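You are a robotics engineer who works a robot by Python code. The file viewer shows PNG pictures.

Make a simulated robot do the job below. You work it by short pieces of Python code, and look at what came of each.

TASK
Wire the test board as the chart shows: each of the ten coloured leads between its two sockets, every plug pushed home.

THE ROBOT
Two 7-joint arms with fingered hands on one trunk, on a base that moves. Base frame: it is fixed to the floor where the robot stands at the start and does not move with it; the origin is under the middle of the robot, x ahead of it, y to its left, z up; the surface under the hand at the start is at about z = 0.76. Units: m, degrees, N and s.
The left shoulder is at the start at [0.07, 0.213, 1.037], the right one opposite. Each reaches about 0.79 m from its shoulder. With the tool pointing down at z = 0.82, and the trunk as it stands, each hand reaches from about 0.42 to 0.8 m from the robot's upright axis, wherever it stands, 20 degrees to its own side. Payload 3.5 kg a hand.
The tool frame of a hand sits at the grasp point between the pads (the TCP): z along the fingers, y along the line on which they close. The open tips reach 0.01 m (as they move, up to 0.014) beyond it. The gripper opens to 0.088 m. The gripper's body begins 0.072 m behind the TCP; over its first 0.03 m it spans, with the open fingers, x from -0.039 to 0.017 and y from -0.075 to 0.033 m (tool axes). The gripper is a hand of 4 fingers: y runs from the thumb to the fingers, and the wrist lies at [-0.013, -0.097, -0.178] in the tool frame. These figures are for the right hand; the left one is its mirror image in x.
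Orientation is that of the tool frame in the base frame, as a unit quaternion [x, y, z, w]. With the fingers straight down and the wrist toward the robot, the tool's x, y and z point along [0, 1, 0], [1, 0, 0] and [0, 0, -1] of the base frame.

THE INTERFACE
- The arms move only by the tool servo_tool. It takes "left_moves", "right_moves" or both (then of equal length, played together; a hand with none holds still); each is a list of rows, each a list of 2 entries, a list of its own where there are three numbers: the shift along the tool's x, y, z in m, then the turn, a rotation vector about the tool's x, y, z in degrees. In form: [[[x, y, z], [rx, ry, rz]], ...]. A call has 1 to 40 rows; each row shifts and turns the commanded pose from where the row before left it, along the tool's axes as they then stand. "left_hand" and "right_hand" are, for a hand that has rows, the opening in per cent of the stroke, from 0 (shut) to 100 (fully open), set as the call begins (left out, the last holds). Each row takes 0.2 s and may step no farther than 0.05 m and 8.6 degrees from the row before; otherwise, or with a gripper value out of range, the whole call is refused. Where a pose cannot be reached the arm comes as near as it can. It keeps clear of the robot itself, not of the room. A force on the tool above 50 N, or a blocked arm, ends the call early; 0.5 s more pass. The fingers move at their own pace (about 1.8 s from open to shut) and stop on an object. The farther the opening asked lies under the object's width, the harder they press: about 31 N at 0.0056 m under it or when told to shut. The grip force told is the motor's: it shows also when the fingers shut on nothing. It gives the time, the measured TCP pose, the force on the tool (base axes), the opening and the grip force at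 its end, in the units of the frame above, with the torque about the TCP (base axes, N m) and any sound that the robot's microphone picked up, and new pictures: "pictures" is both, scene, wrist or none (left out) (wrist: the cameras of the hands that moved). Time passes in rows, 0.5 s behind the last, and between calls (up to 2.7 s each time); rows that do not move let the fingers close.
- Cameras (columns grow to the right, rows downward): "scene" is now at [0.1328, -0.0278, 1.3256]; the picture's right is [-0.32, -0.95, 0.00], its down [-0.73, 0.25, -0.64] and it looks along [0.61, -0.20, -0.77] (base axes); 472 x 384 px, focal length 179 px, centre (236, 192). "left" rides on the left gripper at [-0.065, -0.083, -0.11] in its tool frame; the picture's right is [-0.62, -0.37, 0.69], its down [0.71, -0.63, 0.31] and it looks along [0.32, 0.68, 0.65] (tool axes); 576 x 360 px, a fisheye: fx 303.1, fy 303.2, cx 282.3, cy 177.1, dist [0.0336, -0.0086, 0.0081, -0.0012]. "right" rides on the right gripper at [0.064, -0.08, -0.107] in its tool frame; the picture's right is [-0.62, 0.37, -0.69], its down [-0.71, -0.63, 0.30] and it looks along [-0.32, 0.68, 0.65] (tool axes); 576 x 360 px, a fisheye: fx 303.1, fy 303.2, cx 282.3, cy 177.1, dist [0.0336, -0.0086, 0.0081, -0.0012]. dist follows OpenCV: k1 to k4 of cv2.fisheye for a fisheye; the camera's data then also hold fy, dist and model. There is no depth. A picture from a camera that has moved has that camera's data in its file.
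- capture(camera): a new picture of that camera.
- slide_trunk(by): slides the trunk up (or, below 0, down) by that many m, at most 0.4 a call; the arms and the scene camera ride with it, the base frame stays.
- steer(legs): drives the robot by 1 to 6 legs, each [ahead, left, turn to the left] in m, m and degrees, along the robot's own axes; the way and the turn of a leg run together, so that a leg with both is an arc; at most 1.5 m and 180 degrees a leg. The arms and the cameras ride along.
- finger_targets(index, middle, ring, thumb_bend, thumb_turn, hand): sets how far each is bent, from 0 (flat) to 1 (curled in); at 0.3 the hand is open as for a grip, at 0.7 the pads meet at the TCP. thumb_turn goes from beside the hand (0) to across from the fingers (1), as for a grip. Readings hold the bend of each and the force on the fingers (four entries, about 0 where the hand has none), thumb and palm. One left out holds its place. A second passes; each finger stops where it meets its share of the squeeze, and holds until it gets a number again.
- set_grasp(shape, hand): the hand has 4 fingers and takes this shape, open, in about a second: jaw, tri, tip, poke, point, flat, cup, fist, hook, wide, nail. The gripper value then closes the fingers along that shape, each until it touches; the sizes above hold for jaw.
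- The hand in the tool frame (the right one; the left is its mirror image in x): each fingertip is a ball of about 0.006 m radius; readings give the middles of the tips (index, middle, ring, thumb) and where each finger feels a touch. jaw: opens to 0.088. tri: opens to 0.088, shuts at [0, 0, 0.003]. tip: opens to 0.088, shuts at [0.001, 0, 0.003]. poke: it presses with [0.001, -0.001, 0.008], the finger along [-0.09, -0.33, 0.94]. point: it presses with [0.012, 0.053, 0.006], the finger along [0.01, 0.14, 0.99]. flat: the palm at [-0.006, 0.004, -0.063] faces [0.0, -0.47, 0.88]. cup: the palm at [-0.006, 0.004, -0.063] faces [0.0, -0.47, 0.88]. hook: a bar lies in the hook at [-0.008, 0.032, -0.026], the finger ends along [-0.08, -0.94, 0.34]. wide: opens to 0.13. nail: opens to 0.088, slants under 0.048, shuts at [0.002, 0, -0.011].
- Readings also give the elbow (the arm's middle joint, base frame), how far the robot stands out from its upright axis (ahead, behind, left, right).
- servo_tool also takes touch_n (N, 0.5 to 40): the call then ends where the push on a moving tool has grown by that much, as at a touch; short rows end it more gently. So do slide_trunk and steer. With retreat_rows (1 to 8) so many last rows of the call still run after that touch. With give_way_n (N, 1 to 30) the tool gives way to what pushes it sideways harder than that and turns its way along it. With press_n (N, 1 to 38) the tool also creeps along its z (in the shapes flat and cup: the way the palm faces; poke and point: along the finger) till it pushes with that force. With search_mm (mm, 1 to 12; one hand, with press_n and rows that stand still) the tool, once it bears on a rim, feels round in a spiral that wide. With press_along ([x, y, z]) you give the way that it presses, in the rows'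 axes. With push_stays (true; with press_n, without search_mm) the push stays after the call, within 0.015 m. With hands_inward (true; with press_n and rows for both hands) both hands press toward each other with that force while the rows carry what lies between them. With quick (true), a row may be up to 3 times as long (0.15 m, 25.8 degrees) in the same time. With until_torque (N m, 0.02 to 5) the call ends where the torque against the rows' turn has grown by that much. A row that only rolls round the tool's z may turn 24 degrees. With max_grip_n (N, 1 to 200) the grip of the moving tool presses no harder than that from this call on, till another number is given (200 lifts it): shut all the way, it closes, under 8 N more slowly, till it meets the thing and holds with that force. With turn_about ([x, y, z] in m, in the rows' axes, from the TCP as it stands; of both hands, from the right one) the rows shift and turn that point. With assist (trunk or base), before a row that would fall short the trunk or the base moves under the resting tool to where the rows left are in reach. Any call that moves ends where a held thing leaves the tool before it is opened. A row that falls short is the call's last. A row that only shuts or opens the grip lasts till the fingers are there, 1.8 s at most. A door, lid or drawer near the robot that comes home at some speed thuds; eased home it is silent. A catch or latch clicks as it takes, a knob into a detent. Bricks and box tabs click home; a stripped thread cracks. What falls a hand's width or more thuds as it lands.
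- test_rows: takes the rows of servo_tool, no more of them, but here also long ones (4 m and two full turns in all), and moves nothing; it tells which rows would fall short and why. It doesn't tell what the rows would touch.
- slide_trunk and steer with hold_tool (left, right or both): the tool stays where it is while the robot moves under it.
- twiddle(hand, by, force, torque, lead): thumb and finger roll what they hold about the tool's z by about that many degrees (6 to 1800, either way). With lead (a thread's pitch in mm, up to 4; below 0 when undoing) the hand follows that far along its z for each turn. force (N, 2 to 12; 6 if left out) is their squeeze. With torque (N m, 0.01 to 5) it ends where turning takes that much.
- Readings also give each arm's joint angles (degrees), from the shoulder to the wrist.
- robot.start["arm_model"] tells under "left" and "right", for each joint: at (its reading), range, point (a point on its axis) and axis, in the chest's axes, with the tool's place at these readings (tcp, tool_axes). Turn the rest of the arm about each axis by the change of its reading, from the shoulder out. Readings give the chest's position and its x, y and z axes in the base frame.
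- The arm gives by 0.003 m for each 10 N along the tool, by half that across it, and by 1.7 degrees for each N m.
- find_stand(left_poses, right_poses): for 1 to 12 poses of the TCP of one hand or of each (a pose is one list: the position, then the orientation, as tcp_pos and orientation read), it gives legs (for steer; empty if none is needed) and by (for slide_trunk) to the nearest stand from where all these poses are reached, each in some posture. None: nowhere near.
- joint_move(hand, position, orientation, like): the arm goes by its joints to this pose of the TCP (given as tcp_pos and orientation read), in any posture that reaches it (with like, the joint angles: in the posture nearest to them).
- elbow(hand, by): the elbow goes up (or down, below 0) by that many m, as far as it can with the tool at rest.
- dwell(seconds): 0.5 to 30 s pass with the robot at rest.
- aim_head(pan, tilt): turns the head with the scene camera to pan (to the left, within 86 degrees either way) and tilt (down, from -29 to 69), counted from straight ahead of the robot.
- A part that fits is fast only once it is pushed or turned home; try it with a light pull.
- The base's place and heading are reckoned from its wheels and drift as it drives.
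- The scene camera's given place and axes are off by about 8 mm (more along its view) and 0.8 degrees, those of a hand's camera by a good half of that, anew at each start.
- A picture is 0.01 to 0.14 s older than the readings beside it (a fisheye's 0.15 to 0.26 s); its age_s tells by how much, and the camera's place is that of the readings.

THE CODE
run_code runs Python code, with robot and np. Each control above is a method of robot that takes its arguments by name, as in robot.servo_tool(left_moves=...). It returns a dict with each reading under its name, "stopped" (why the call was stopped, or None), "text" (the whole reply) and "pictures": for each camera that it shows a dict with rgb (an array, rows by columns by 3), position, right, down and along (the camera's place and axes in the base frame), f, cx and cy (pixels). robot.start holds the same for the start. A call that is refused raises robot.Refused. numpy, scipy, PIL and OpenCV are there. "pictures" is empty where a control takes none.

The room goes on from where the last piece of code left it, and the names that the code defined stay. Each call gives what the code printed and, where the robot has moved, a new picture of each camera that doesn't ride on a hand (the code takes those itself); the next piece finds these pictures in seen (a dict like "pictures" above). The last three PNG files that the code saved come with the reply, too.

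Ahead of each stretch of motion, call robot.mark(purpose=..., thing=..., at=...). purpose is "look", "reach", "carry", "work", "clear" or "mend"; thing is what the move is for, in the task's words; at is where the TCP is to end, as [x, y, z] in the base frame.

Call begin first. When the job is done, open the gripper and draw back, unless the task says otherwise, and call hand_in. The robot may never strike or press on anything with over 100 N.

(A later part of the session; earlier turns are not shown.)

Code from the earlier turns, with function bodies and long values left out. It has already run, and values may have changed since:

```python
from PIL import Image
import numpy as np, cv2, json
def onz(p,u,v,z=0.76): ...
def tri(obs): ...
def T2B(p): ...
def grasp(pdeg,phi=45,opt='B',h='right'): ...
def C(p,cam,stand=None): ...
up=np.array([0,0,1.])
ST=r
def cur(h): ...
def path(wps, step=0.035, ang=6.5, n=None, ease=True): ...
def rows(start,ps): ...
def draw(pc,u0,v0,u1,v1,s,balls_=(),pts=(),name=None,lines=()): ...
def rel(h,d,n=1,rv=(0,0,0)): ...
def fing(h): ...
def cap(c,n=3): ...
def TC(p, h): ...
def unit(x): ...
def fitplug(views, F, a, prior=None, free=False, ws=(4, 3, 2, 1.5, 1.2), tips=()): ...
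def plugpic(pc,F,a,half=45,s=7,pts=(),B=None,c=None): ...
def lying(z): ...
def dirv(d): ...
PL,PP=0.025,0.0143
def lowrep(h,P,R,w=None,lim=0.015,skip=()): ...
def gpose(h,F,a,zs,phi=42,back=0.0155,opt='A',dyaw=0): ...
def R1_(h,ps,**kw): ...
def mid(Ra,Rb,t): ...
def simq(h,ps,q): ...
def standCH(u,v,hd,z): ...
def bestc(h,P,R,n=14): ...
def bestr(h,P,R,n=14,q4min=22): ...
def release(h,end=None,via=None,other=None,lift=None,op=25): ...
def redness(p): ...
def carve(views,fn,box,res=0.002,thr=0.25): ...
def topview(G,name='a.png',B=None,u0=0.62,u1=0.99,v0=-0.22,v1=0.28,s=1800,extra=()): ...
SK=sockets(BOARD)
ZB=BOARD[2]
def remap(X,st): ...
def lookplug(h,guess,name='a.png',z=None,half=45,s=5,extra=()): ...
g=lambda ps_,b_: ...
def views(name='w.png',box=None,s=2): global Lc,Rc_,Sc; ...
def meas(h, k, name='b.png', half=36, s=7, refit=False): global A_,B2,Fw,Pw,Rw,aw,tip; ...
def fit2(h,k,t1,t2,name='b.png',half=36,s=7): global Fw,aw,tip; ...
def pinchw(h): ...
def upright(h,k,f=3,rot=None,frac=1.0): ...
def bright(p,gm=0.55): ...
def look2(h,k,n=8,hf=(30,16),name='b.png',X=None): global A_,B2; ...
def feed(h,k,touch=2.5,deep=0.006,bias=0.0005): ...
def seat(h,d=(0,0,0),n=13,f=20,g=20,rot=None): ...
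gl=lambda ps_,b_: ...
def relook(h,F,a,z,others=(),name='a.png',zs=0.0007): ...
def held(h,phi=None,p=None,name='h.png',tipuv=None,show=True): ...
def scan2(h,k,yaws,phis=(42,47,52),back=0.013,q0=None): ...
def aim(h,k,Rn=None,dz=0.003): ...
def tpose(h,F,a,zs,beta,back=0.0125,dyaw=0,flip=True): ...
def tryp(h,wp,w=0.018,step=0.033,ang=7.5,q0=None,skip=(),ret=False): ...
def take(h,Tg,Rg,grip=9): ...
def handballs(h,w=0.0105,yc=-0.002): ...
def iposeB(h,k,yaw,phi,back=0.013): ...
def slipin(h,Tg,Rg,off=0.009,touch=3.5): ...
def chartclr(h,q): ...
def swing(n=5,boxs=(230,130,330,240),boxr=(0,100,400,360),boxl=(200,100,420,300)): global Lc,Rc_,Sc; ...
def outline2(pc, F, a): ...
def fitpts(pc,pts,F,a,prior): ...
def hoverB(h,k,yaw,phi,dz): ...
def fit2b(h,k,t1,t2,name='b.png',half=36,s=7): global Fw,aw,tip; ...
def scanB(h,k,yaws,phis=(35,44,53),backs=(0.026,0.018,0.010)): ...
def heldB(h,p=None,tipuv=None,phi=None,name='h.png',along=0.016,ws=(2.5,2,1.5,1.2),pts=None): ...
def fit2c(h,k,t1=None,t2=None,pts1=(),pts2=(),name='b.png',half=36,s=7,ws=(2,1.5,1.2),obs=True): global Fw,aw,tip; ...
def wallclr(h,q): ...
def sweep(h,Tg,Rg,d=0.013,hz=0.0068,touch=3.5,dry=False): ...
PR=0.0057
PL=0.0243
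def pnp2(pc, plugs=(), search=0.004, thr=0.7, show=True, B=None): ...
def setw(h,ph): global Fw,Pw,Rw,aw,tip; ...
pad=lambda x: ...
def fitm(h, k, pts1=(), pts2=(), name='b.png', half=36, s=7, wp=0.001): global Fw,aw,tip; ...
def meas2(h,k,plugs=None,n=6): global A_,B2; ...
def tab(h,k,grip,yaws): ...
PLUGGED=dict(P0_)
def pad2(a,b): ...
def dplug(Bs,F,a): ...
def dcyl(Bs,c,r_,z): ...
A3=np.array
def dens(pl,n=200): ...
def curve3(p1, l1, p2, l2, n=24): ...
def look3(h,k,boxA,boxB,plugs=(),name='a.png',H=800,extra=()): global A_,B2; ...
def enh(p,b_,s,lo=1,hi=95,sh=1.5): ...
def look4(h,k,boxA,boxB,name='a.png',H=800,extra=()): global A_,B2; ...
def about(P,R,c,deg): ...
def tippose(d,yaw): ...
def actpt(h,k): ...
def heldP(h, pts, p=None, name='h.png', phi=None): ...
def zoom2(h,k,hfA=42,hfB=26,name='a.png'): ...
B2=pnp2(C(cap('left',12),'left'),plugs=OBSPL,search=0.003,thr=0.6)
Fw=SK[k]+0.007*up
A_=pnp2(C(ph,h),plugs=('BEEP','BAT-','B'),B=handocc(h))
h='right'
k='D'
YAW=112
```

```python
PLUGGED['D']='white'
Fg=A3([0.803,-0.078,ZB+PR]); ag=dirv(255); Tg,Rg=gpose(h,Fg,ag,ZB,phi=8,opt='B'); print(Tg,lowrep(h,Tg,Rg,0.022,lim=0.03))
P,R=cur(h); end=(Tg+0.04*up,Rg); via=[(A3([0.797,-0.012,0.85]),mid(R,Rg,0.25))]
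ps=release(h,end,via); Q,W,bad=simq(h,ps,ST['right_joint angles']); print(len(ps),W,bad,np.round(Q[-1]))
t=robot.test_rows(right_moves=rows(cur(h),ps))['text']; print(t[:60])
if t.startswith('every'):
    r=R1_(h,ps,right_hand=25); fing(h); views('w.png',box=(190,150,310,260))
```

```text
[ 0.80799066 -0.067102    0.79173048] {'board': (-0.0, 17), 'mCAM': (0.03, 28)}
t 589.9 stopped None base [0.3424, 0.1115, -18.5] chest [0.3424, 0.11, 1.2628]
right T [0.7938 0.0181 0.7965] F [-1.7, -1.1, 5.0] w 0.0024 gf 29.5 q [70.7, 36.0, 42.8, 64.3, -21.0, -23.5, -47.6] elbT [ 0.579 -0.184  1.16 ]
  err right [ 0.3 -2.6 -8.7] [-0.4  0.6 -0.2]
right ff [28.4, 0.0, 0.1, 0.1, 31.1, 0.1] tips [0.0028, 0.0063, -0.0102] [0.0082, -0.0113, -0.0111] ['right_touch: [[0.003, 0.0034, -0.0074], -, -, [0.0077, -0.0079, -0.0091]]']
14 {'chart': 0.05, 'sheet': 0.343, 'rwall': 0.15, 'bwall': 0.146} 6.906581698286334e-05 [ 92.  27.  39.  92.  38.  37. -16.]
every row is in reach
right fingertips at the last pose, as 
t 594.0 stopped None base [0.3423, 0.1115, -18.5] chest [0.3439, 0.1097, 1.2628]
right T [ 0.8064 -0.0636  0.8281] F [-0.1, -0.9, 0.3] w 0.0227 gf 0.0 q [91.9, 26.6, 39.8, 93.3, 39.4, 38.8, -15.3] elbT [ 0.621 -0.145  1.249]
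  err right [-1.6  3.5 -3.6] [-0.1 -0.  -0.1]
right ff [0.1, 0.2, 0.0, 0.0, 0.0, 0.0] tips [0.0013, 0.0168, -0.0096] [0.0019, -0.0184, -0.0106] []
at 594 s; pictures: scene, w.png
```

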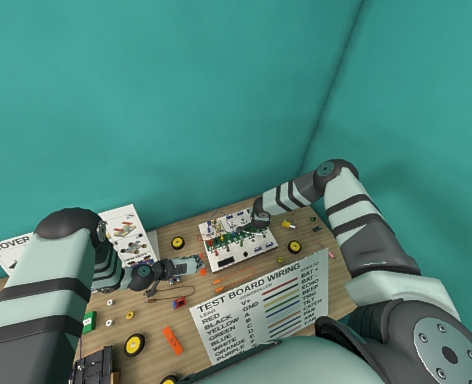

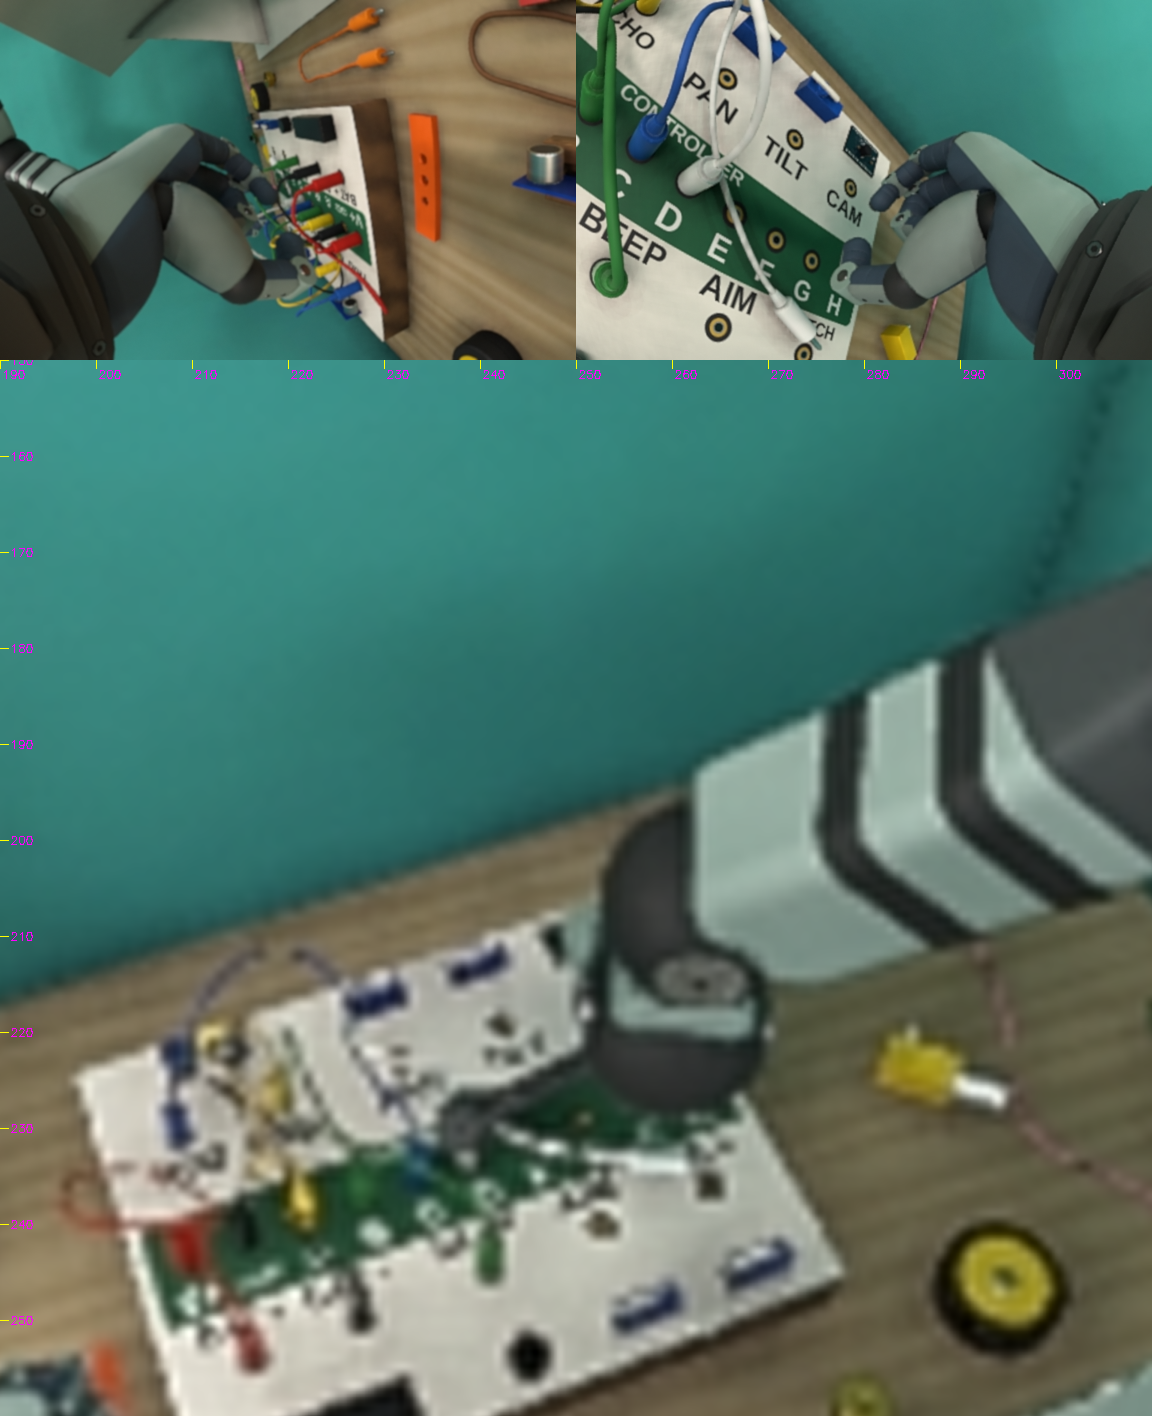

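```python
ph=cap(h); pc=pnp2(C(ph,h),('C','D','BEEP')); t_=TC(ph,h); P,R=cur(h)
Rw=np.column_stack([pc['right'],pc['down'],pc['along']])@np.column_stack([t_['right'],t_['down'],t_['along']]).T; Pw=pc['position']-Rw@t_['position']; dP=Pw-P; print(dP)
z=ZB+PR; r0=onz(pc,211,307,z); t0=onz(pc,243,349,z); print(r0,t0,np.linalg.norm(t0-r0)); a=unit(t0-r0); F=t0-PP*a
F,a,q=fitplug([(pc,None)],F,a,prior=lying(z),ws=(3,2,1.5,1.2)); print(F,np.degrees(np.arctan2(a[1],a[0])),q)
Image.fromarray(np.hstack([plugpic(pc,F,a,40,8)[:639],enh(pc,(190,280,270,360),8)[:639]])).save('a.png'); pcW2=pc
```

```text
pnp2 ['F', 'G', 'AIM', 'PAN', 'TILT', 'CAM'] [ 0.7 -0.9 -4.1] [ 0.35 -0.38 -0.17]
[-0.00060528  0.00288706  0.00288448]
[ 0.75856726 -0.05421307  0.8016192 ] [ 0.74228965 -0.08531959  0.8016192 ] 0.03510806714586966
[ 0.74881383 -0.07266514  0.80163291] -116.82843541505058 [(17, 16)]
at 594 s; pictures: a.png
```

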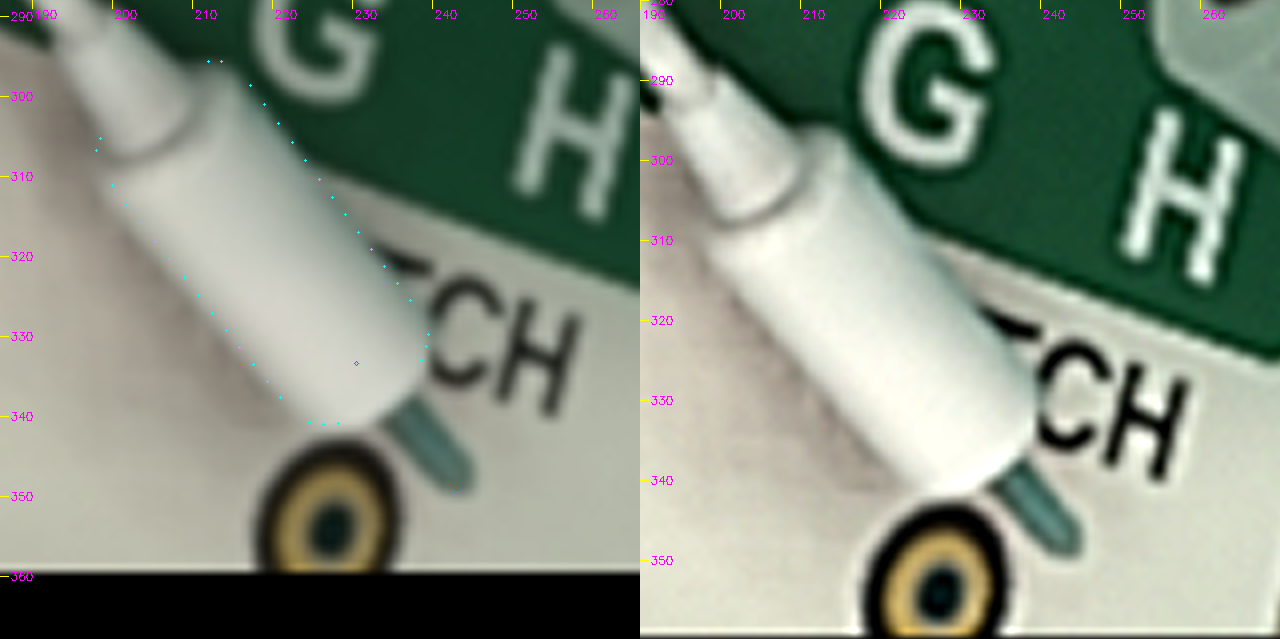

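```python
Tg,Rg=gpose(h,F,a,ZB,phi=14,opt='B'); Tg=Tg-dP*A3([1,0.6,0]); print(Tg,lowrep(h,Tg,Rg,0.022,lim=0.03))
P,R=cur(h); ps=path([(P,R),(Tg+0.028*up,Rg),(Tg+0.016*up,Rg)],step=0.016); Q,W,bad=simq(h,ps+[(Tg,Rg)],ST['right_joint angles']); print(W,bad,np.round(Q[-1]))
robot.mark(purpose='reach',thing='second white plug',at=list(T2B(Tg)))
if min(W.values())>0.015:
    r=R1_(h,ps); F2,a2,dP2=relook(h,F,a,z)
```

```text
[ 0.7560567  -0.06570481  0.79217223] {'board': (-0.0, 17), 'sAIM': (0.019, 17), 'sCATCH': (0.024, 17)}
{'chart': 0.089, 'sheet': 0.323, 'rwall': 0.223, 'bwall': 0.161} 7.559873984400431e-05 [82. 20. 45. 89. 60. 43.  7.]
t 595.6 stopped None base [0.3423, 0.1115, -18.5] chest [0.3438, 0.1098, 1.2628]
right T [ 0.7556 -0.067   0.8096] F [0.8, 0.2, -0.1] w 0.0227 gf 0.0 q [85.2, 20.8, 44.5, 93.3, 62.4, 42.0, 9.3] elbT [ 0.633 -0.115  1.22 ]
  err right [-0.5 -1.3  1.4] [0.3 0.  0.2]
pnp 5 rms 0.16 [-1.   0.1 -3.1] [ 0.11 -0.09 -0.11]
[ 0.746  -0.0636  0.8094] yaw -115.2 az -0.01 [(19, 19)] pose diff [-1.7  2.3  0.1]
at 596 s; pictures: scene, a.png
```

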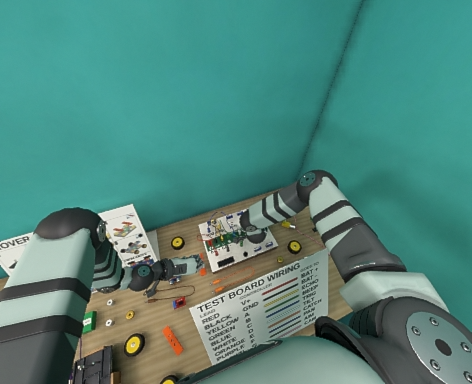

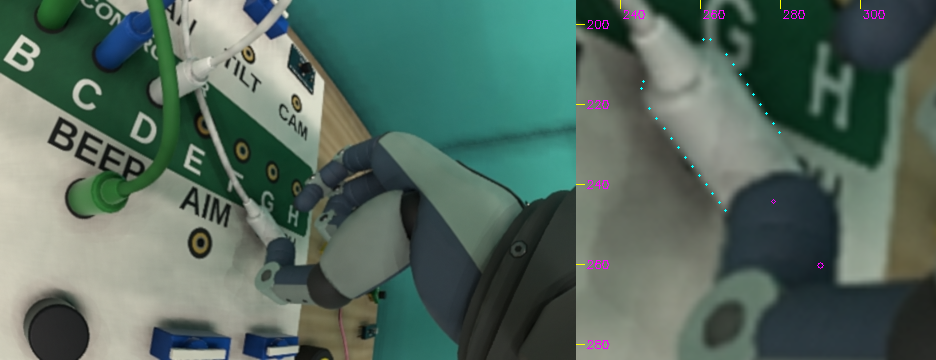

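```python
ph=cap(h); pc=pnp2(C(ph,h),('C','D','BEEP'))
print(tri([(pcW2,195.5,289),(pc,245.7,199.5)]),tri([(pcW2,204.5,302.5),(pc,253.5,211.5)]))
print(onz(pc,253.5,211.5,z),onz(pcW2,204.5,302.5,z),F-PL*a)
Image.fromarray(plugpic(pc,F,a,40,8,pts=[F-PL*a,F-(PL+.0085)*a])).save('a.png')
```

```text
pnp2 ['F', 'G', 'H', 'AIM', 'CAM'] [-1.3  0.3 -2.9] [ 0.2  -0.01 -0.13]
(array([ 0.76384442, -0.04189137,  0.80100731]), [array([0.2, 0.5]), array([-0.2, -0.4])]) (array([ 0.7596093 , -0.04944355,  0.80119191]), [array([-0.2, -0.4]), array([0.2, 0.4])])
[ 0.75955501 -0.04878692  0.8016192 ] [ 0.75939678 -0.04930246  0.8016192 ] [ 0.75978092 -0.05098075  0.80163034]
at 596 s; pictures: a.png
```

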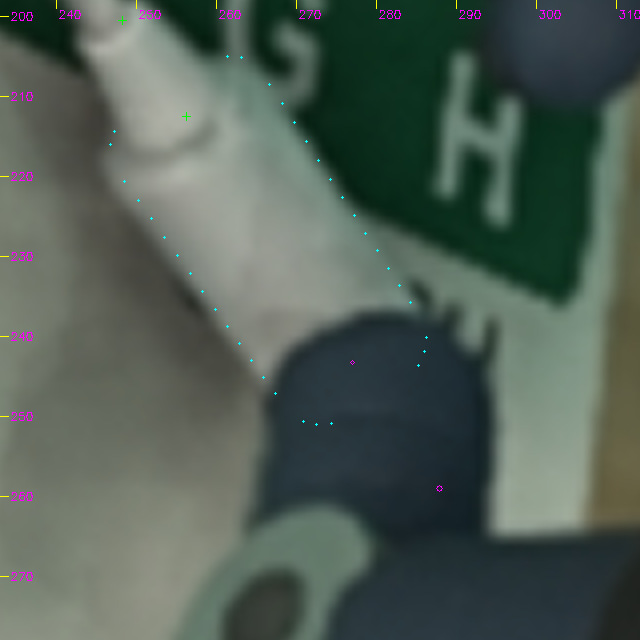

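```python
Fp=F+A3([0,0.001,0]); Tg,Rg=gpose(h,Fp,a,ZB,phi=14,opt='B'); Tg=Tg-A3([-0.0015,0.0022,0])
ok=take(h,Tg,Rg,grip=8)
if ok and ST['right_grip_width']>0.005:
    robot.mark(purpose='carry',thing='second white plug to socket TILT',at=list(T2B(SK['TILT']+0.01*up)))
    r=R1_(h,rel(h,0.018*up,3)); fing(h); heldB(h,phi=14)
```

```text
t 597.4 stopped stopped in row 7 (right hand): the force on the tool changed by as much as was asked; the commanded pose now lies on the row's line, as far along as the tool got base [0.3423, 0.1115, -18.5] chest [0.344, 0.1099, 1.2627]
right T [ 0.7566 -0.0666  0.7935] F [-0.2, 0.3, 0.5] w 0.0228 gf 0.0 q [82.9, 19.0, 43.8, 89.6, 60.5, 41.7, 8.0] elbT [ 0.631 -0.107  1.209]
  err right [-0.4 -1.4  9.3] [-0.2  0.4  0.1]
touch z of pinch 0.8034 vs plan 0.8021
right ff [0.5, 0.2, 0.0, 0.0, 0.0, 0.0] tips [0.0017, 0.0174, -0.0106] [0.0019, -0.0184, -0.0106] ['right_touch: [[0.0048, 0.0135, -0.0042], -, -, -]']
t 599.8 stopped None base [0.3423, 0.1115, -18.5] chest [0.3426, 0.1101, 1.263]
right T [ 0.7561 -0.0654  0.7929] F [-1.6, -0.3, 3.1] w 0.0069 gf 7.5 q [82.9, 19.0, 43.6, 89.4, 60.2, 41.7, 7.8] elbT [ 0.629 -0.108  1.206]
  err right [-0.5  1.2 -0.6] [0. 0. 0.]
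right ff [9.9, 0.1, 0.0, 0.0, 7.1, 0.0] tips [0.0044, 0.0067, -0.0103] [0.003, -0.0124, -0.0117] ['right_touch: [[0.0041, 0.0054, -0.0096], -, -, [0.0028, -0.0082, -0.0106]]']
t 600.8 stopped None base [0.3423, 0.1115, -18.5] chest [0.3433, 0.1095, 1.2627]
right T [ 0.7557 -0.0662  0.8104] F [0.0, 0.3, 0.3] w 0.0061 gf 4.0 q [85.4, 20.0, 44.3, 92.7, 62.8, 41.2, 9.6] elbT [ 0.635 -0.112  1.221]
  err right [-0.4 -0.8 -0.5] [0. 0. 0.]
right ff [3.3, 0.0, 0.0, 0.0, 3.3, 0.1] tips [0.0031, 0.008, -0.0098] [0.0015, -0.0125, -0.0105] ['right_touch: [[0.0033, 0.0042, -0.0097], -, -, [0.0024, -0.0085, -0.0108]]']
phiB 16.7 skew 3.6 off 0.1 along 15.6 [(15, 14)]
at 601 s; pictures: scene, h.png
```

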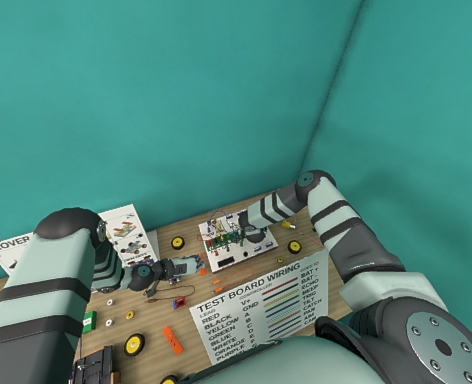

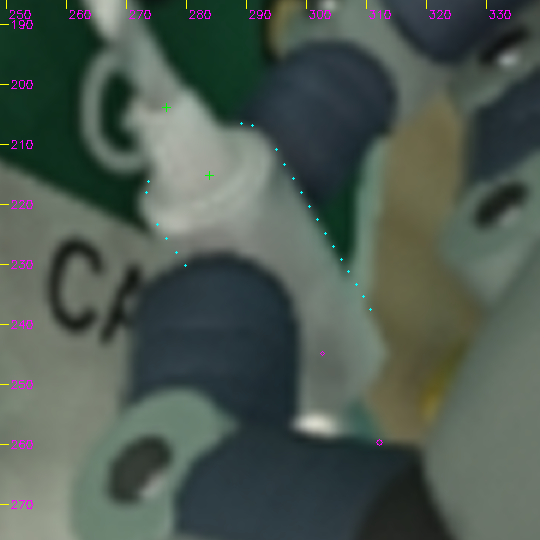

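```python
k='TILT'; P,R=cur(h)
for yaw in (45,52,60,68):
    Ph,Rh=hoverB(h,k,yaw,32,0.010); wp=[(P,R),(A3([0.79,-0.06,0.85]),mid(R,Rh,0.5)),(Ph+0.014*up-0.004*dirv(yaw),Rh),(Ph,Rh)]
    ps,Q=tryp(h,wp,step=0.018,ang=6,ret=True); Pi,Ri=iposeB(h,k,yaw,48,0.025);Pj,Rj=iposeB(h,k,yaw,51,0.011); Q2,W,bad=simq(h,[(Pi,Ri),(Pj,Rj)],Q[-1]); print(yaw,chartclr(h,Q[-1]),W,bad,lowrep(h,Pj,Rj,0.008,lim=0.02),lowrep(h,Pj,Rj,0.022,lim=0.02))
Lc=C(cap('left',4),'left'); draw(Lc,230,170,350,290,7,pts=[SK[k],SK[k]+0.02*up,SK[k]+0.04*up,SK['PAN'],SK['CAM']],name='a.png');
```

```text
15 rows {'chart': 0.027} {} end [ 70.  31.  34.  79. -39.  45.  -4.] lim [ 77.  45. 103.  38.  24.  64. 162.] dq 11 
45 (0.027, 10, array([ 0.621, -0.132,  1.034,  0.047])) {'chart': 0.056, 'sheet': 0.34, 'rwall': 0.194, 'bwall': 0.122} 5.90006913555539e-06 {'board': (0.004, 17), 'sTILT': (0.011, 26), 'mCAM': (0.017, 38)} {'board': (0.004, 17), 'sTILT': (0.006, 26), 'mCAM': (0.013, 26)}
15 rows {'chart': 0.02} {} end [ 68.  34.  37.  77. -40.  34. -10.] lim [ 77.  45. 103.  38.  24.  67. 156.] dq 11 
52 (0.02, 9, array([ 0.606, -0.155,  1.06 ,  0.049])) {'chart': 0.052, 'sheet': 0.35, 'rwall': 0.186, 'bwall': 0.118} 3.5015957320632855e-06 {'board': (0.004, 17), 'sTILT': (0.008, 26), 'mCAM': (0.014, 38)} {'board': (0.004, 17), 'sTILT': (0.003, 26), 'mCAM': (0.014, 38)}
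15 rows {'chart': 0.016} {} end [ 67.  37.  40.  73. -40.  22. -14.] lim [ 76.  46. 103.  38.  25.  69. 150.] dq 10 
60 (0.016, 9, array([ 0.603, -0.168,  1.058,  0.049])) {'chart': 0.049, 'sheet': 0.362, 'rwall': 0.178, 'bwall': 0.114} 3.340762480961034e-06 {'board': (0.004, 17), 'sTILT': (0.006, 26), 'mCAM': (0.012, 38)} {'board': (0.004, 17), 'sTILT': (-0.0, 26), 'mCAM': (0.012, 38)}
15 rows {'chart': 0.015} {} end [ 65.  38.  43.  68. -39.   9. -16.] lim [ 76.  46. 103.  39.  25.  71. 146.] dq 10 
68 (0.015, 9, array([ 0.603, -0.177,  1.056,  0.049])) {'chart': 0.049, 'sheet': 0.374, 'rwall': 0.174, 'bwall': 0.111} 2.9739071510393784e-06 {'board': (0.004, 17), 'sTILT': (0.004, 26), 'mCAM': (0.009, 44)} {'board': (0.004, 17), 'sTILT': (-0.003, 26), 'mCAM': (0.009, 44)}
at 601 s; pictures: a.png
```

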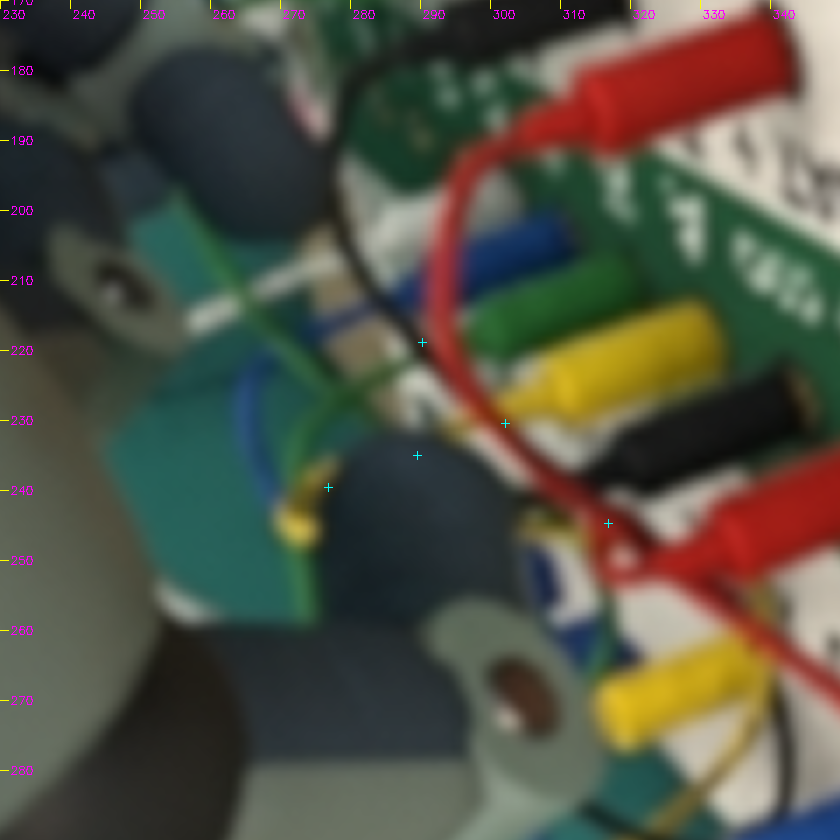

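```python
YAW=47; Ph,Rh=hoverB(h,k,YAW,33,0.008); wp=[(P,R),(A3([0.79,-0.058,0.852]),mid(R,Rh,0.45)),(Ph+0.014*up-0.004*dirv(YAW),Rh),(Ph,Rh)]
ps=tryp(h,wp,step=0.016,ang=5.5); t=robot.test_rows(right_moves=rows(cur(h),ps))['text']; print(t[:60], lowrep(h,Ph,Rh,0.008,lim=0.02))
if t.startswith('every'):
    r=R1_(h,ps+[ps[-1]],right_hand=0,max_grip_n=11); fing(h); print(chartclr(h,ST['right_joint angles'])); meas2(h,k,('C','D','B')); zoom2(h,k); Image.fromarray(np.hstack([A_['rgb'],B2['rgb']])).save('w.png')
```

```text
16 rows {'chart': 0.026} {} end [ 70.  32.  35.  79. -38.  42.  -6.] lim [ 77.  45. 103.  38.  24.  66. 161.] dq 10 
every row is in reach
right fingertips at the last pose, as  {'board': (0.019, 44)}
t 604.4 stopped None base [0.3423, 0.1115, -18.5] chest [0.3431, 0.109, 1.2623]
right T [ 0.8624 -0.0103  0.8256] F [0.1, 0.4, -0.5] w 0.0065 gf 5.0 q [71.0, 31.7, 33.0, 79.3, -38.8, 43.0, -5.2] elbT [ 0.585 -0.17   1.153]
  err right [-0.5  0.8  0.7] [-0.1 -0.3 -0.1]
right ff [4.9, 0.0, 0.0, 0.0, 5.1, 0.0] tips [0.0035, 0.0071, -0.01] [0.0023, -0.013, -0.0103] ['right_touch: [[0.0029, 0.0038, -0.0102], -, -, [0.0027, -0.0077, -0.0107]]']
(0.027, 10, array([ 0.621, -0.135,  1.036,  0.047]))
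pnp2 ['F', 'PAN'] [-1.9  1.3 -1.3] [-0.15 -0.24 -0.14]
pose diff [-1.2  1.7 -0.3]
pnp2 [] [0.1 0.5 0.1] [-0.08  0.02 -0.  ]
tip rel socket mm [-1.6  2.4  8.4] axis [-0.142 -0.247 -0.958]
at 604 s; pictures: scene, b.png, a.png, w.png
```

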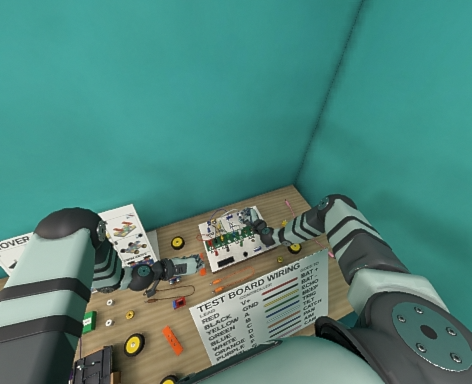

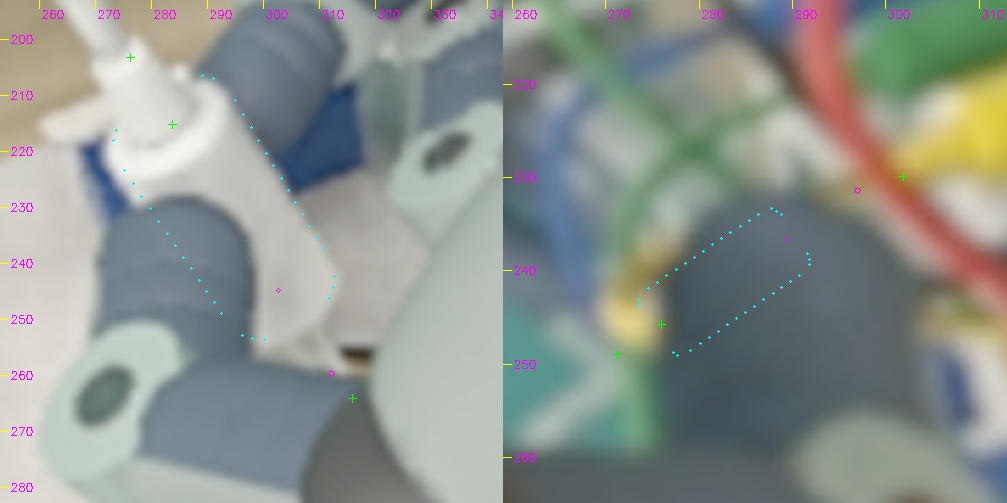

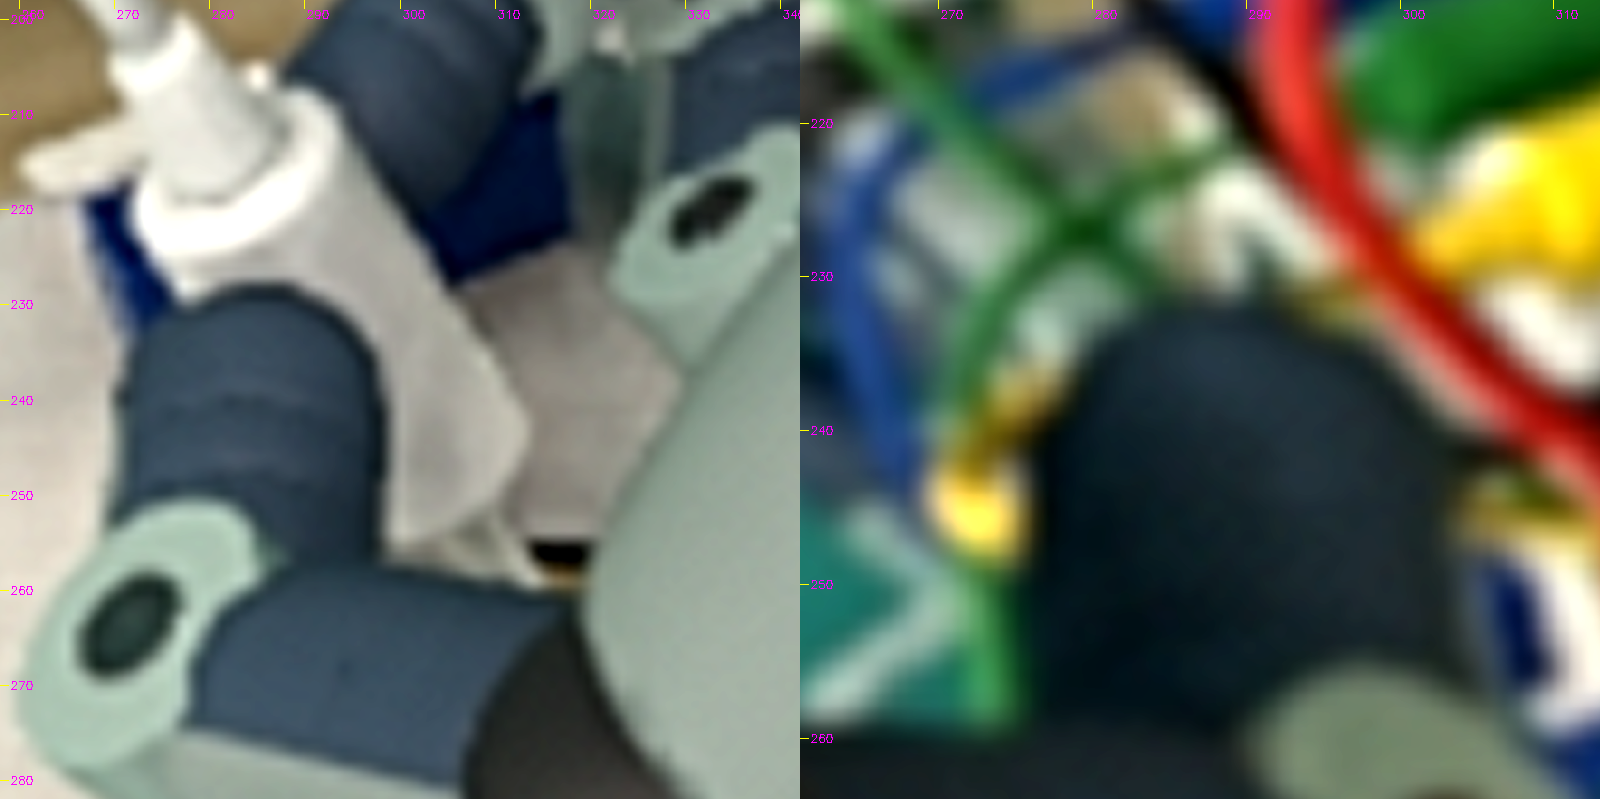

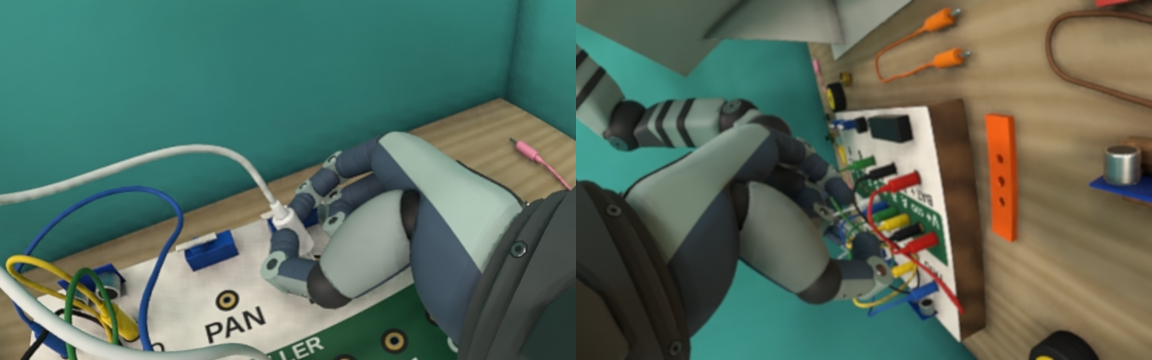

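```python
fitm(h,k,[(-PL,(282.4,215.8)),(-PL-0.0085,(274,203.3)),(0.0,(303.0,246.0)),(0.009,(308.5,256.3))],[(-PL-0.016,(266,253.6))],wp=0.0007)
```

```text
tip [-3.6  2.9  9.3] axis [-0.185 -0.257 -0.948] res [-0.2 -0.4  0.1 -0.2 -0.5  0.2  0.5 -0.2  0.9 -1.1] phi 14.6 skew 2.2 along 15.3 pinch off [-0.5  0.6 -0.1]
at 604 s; pictures: b.png
```

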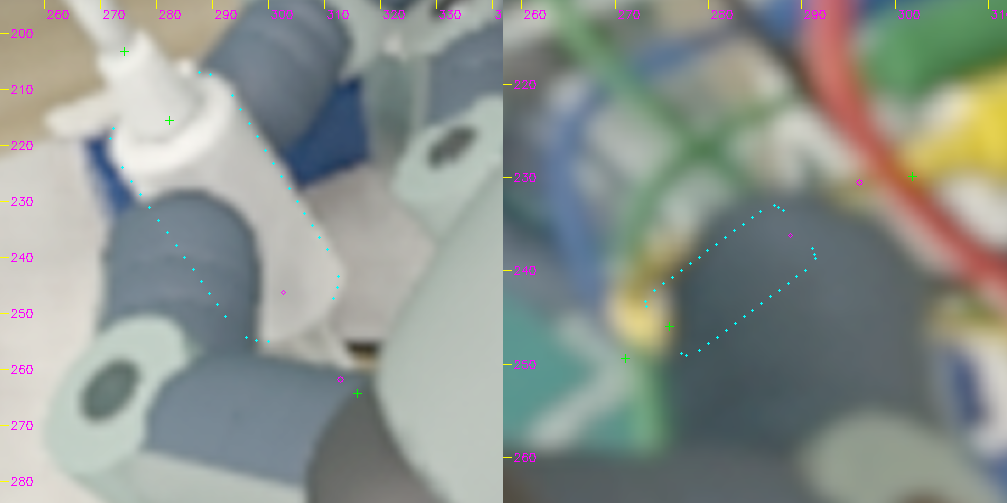

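```python
robot.mark(purpose='work',thing='push the second white plug into socket TILT',at=list(T2B(SK[k]+0.008*up)))
r=R1_(h,aim(h,k),touch_n=3); fing(h); meas2(h,k,('C','D','B')); zoom2(h,k)
```

```text
t 605.9 stopped None base [0.3423, 0.1115, -18.5] chest [0.343, 0.109, 1.2623]
right T [ 0.8658 -0.0156  0.8194] F [-0.5, 0.6, -0.2] w 0.0065 gf 5.6 q [69.9, 31.1, 33.3, 76.8, -38.2, 42.0, -4.0] elbT [ 0.585 -0.166  1.148]
  err right [ 0.1 -1.9  0. ] [0. 0. 0.]
right ff [4.8, 0.0, 0.0, 0.0, 5.1, 0.0] tips [0.0035, 0.0071, -0.01] [0.0023, -0.013, -0.0103] ['right_touch: [[0.0026, 0.0039, -0.0098], -, -, [0.0033, -0.0082, -0.0108]]']
pnp2 ['F', 'PAN'] [-2.8  1.1 -1.3] [-0.12 -0.22 -0.1 ]
pose diff [-0.4  3.9 -0. ]
pnp2 [] [0.1 0.6 0. ] [-0.06  0.02  0.  ]
tip rel socket mm [ 0.6 -0.1  3.3] axis [-0.185 -0.258 -0.948]
at 606 s; pictures: scene, b.png, a.png
```

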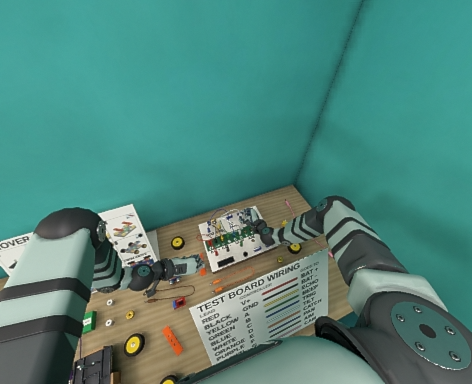

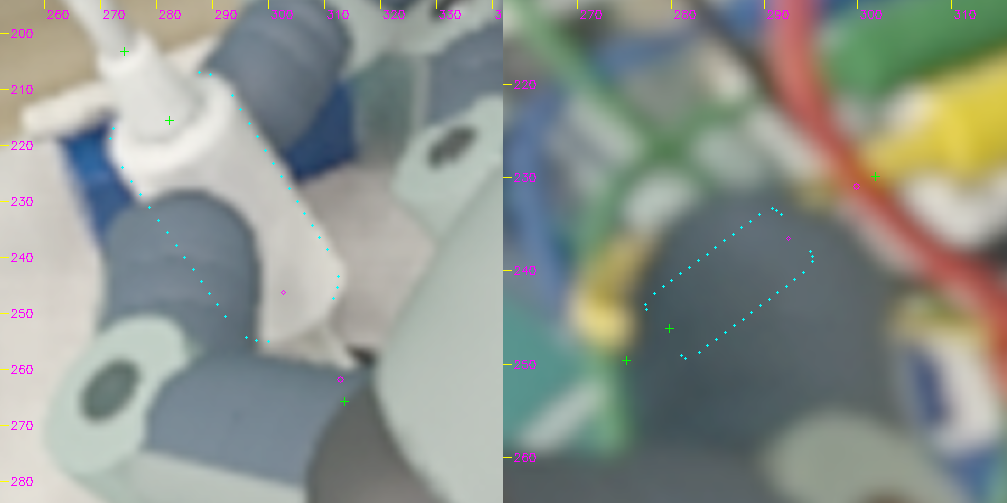

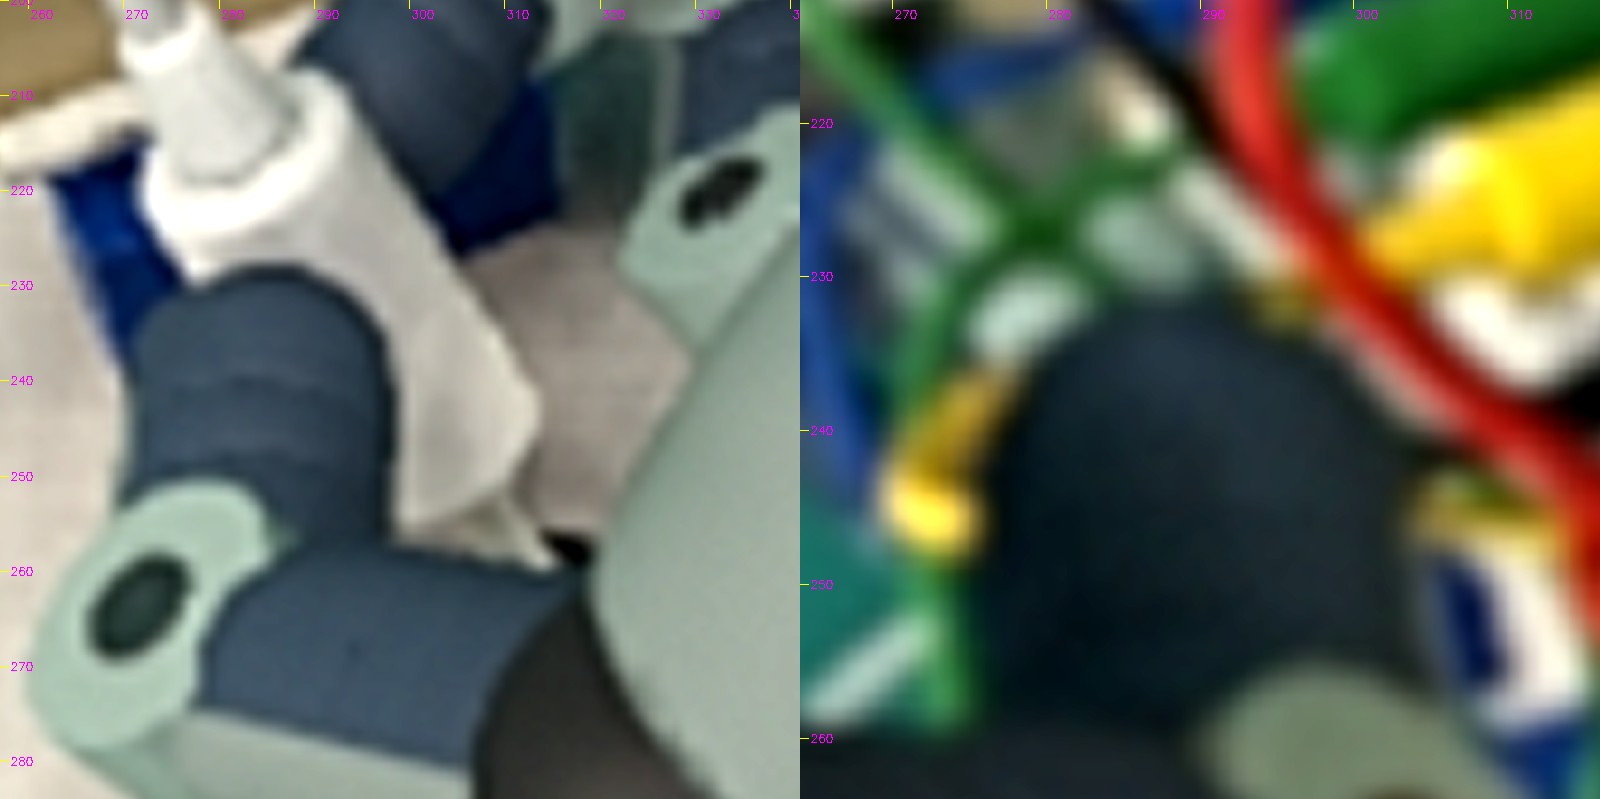

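```python
feed(h,k,touch=2); meas2(h,k,('C','D','B')); zoom2(h,k)
```

```text
t 608.1 stopped stopped in row 9 (right hand): the force on the tool changed by as much as was asked; the commanded pose now lies on the row's line, as far along as the tool got base [0.3423, 0.1115, -18.5] chest [0.3429, 0.1091, 1.2623]
right T [ 0.8643 -0.0137  0.814 ] F [-1.5, 0.1, 0.8] w 0.0056 gf 7.8 q [69.3, 30.7, 33.3, 76.0, -38.3, 41.9, -3.7] elbT [ 0.585 -0.165  1.147]
  err right [-0.8  2.   3.8] [-0.1  0.1 -0. ]
tip rel socket mm [-0.9  1.8 -2.1] F [-1.5, 0.1, 0.8]
right ff [6.9, 0.1, 0.1, 0.0, 7.1, 0.0] tips [0.0035, 0.0071, -0.01] [0.0023, -0.013, -0.0103] ['right_touch: [[0.004, 0.003, -0.0089], -, -, [0.0025, -0.0084, -0.0111]]']
pnp2 ['F', 'PAN'] [-2.6  0.4 -0.7] [-0.06 -0.16 -0.07]
pose diff [0.5 2.3 1.3]
pnp2 [] [0.1 0.5 0. ] [-0.06  0.02  0.  ]
tip rel socket mm [ 0.   0.1 -0.7] axis [-0.186 -0.258 -0.948]
at 608 s; pictures: scene, b.png, a.png
```

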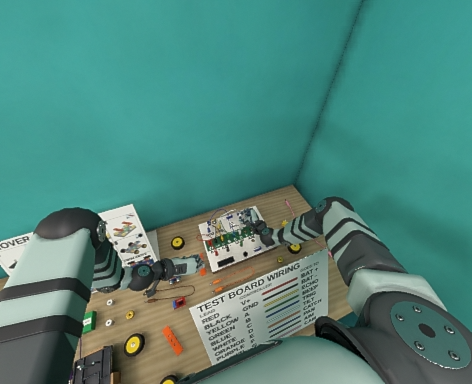

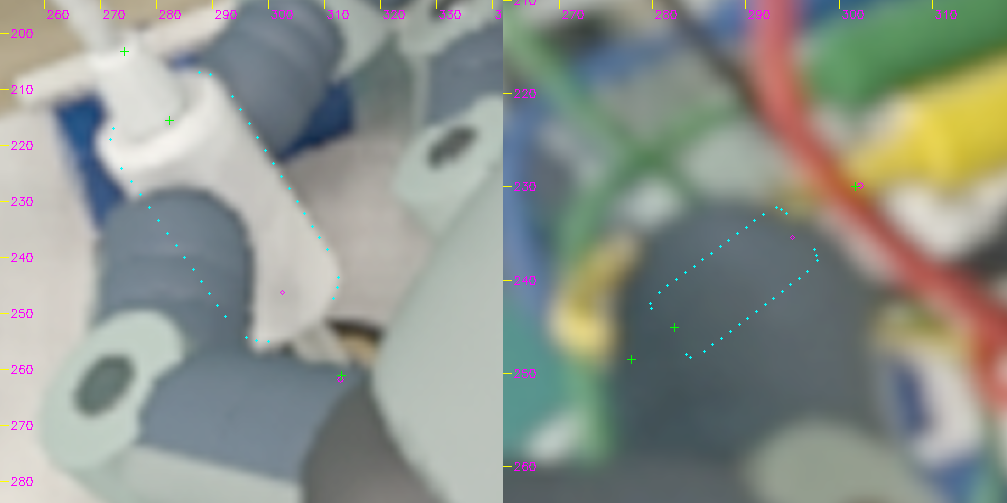

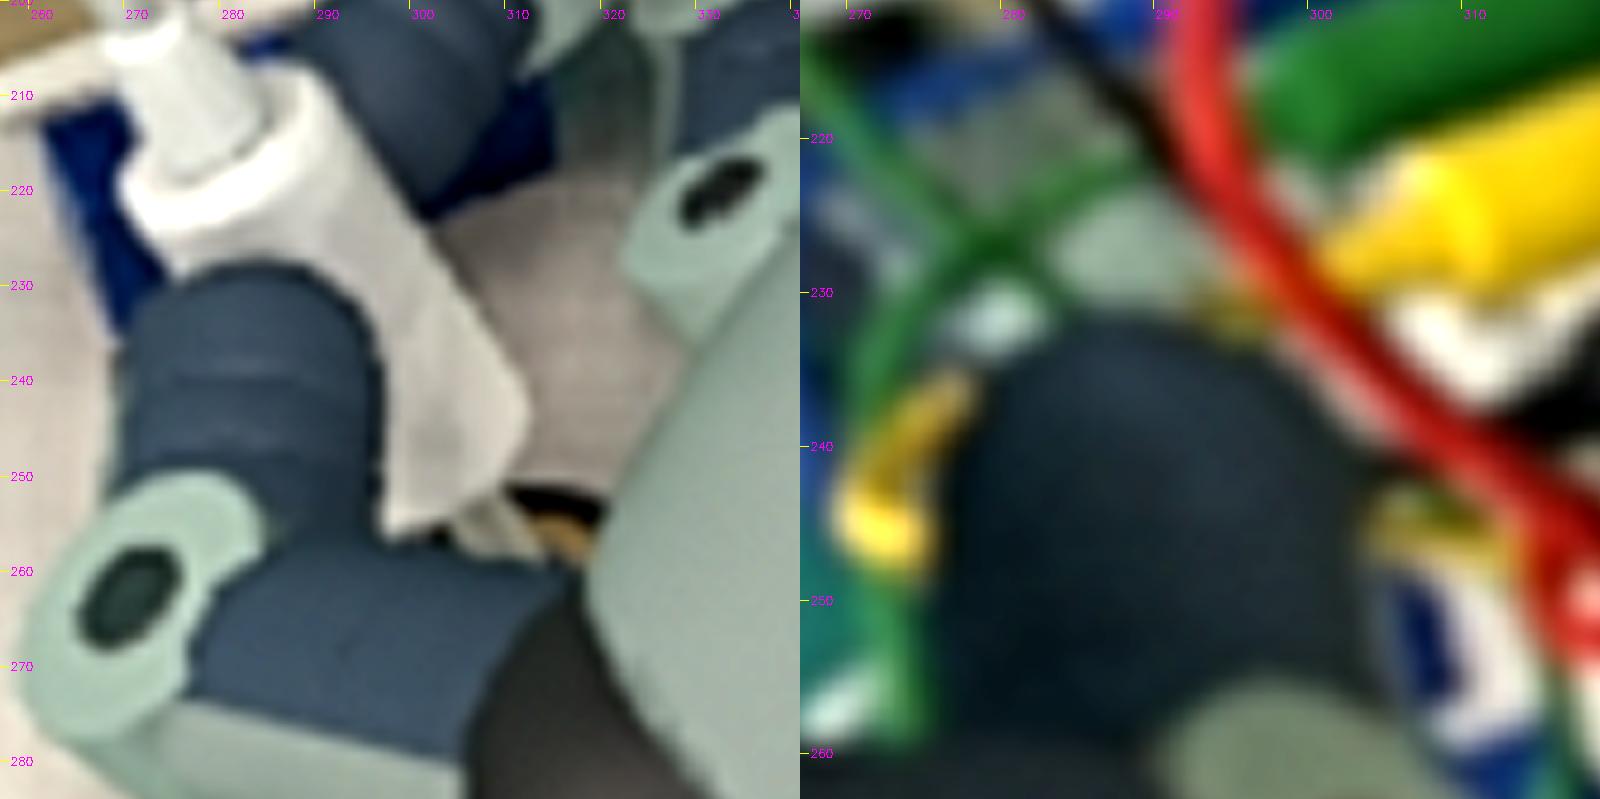

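```python
r=upright(h,k,f=3,rot=grasp(YAW,42,'A',h)); meas2(h,k,('C','D','B')); zoom2(h,k); print('pinch',np.round((pinchw(h)-SK[k])*1e3,1))
```

```text
pinch offset mm [-5.5 -7.8  0. ] height 27.4 by touch [ -6.   -7.7 -27.5]
t 610.4 stopped None base [0.3423, 0.1115, -18.5] chest [0.3431, 0.1092, 1.2623]
right T [ 0.8579 -0.0244  0.8129] F [2.5, 1.1, 2.9] w 0.006 gf 11.0 q [77.1, 33.2, 37.3, 84.7, -14.4, 44.3, -2.1] elbT [ 0.595 -0.173  1.182]
  err right [ 0.7 -1.2  0.5] [ 0.4 -0.3 -0.1]
right ff [11.7, 0.0, 0.0, 0.0, 11.5, 0.0] tips [0.0022, 0.0065, -0.0102] [0.0058, -0.0116, -0.0114] ['right_touch: [[0.0017, 0.003, -0.0077], -, -, [0.0025, -0.0081, -0.0087]]']
[] mean F (T) [2.1 0.4 1.8]
pnp2 ['F', 'G', 'PAN'] [-2.1  0.4 -1.9] [-0.05 -0.29 -0.14]
pose diff [-0.1  3.4 -0.2]
pnp2 [] [0.1 0.5 0.1] [-0.07  0.01  0.  ]
tip rel socket mm [-10.1 -12.7   1.5] axis [-0.342 -0.423 -0.839]
pinch [ 1.  -0.2 25.9]
at 611 s; pictures: scene, b.png, a.png
```

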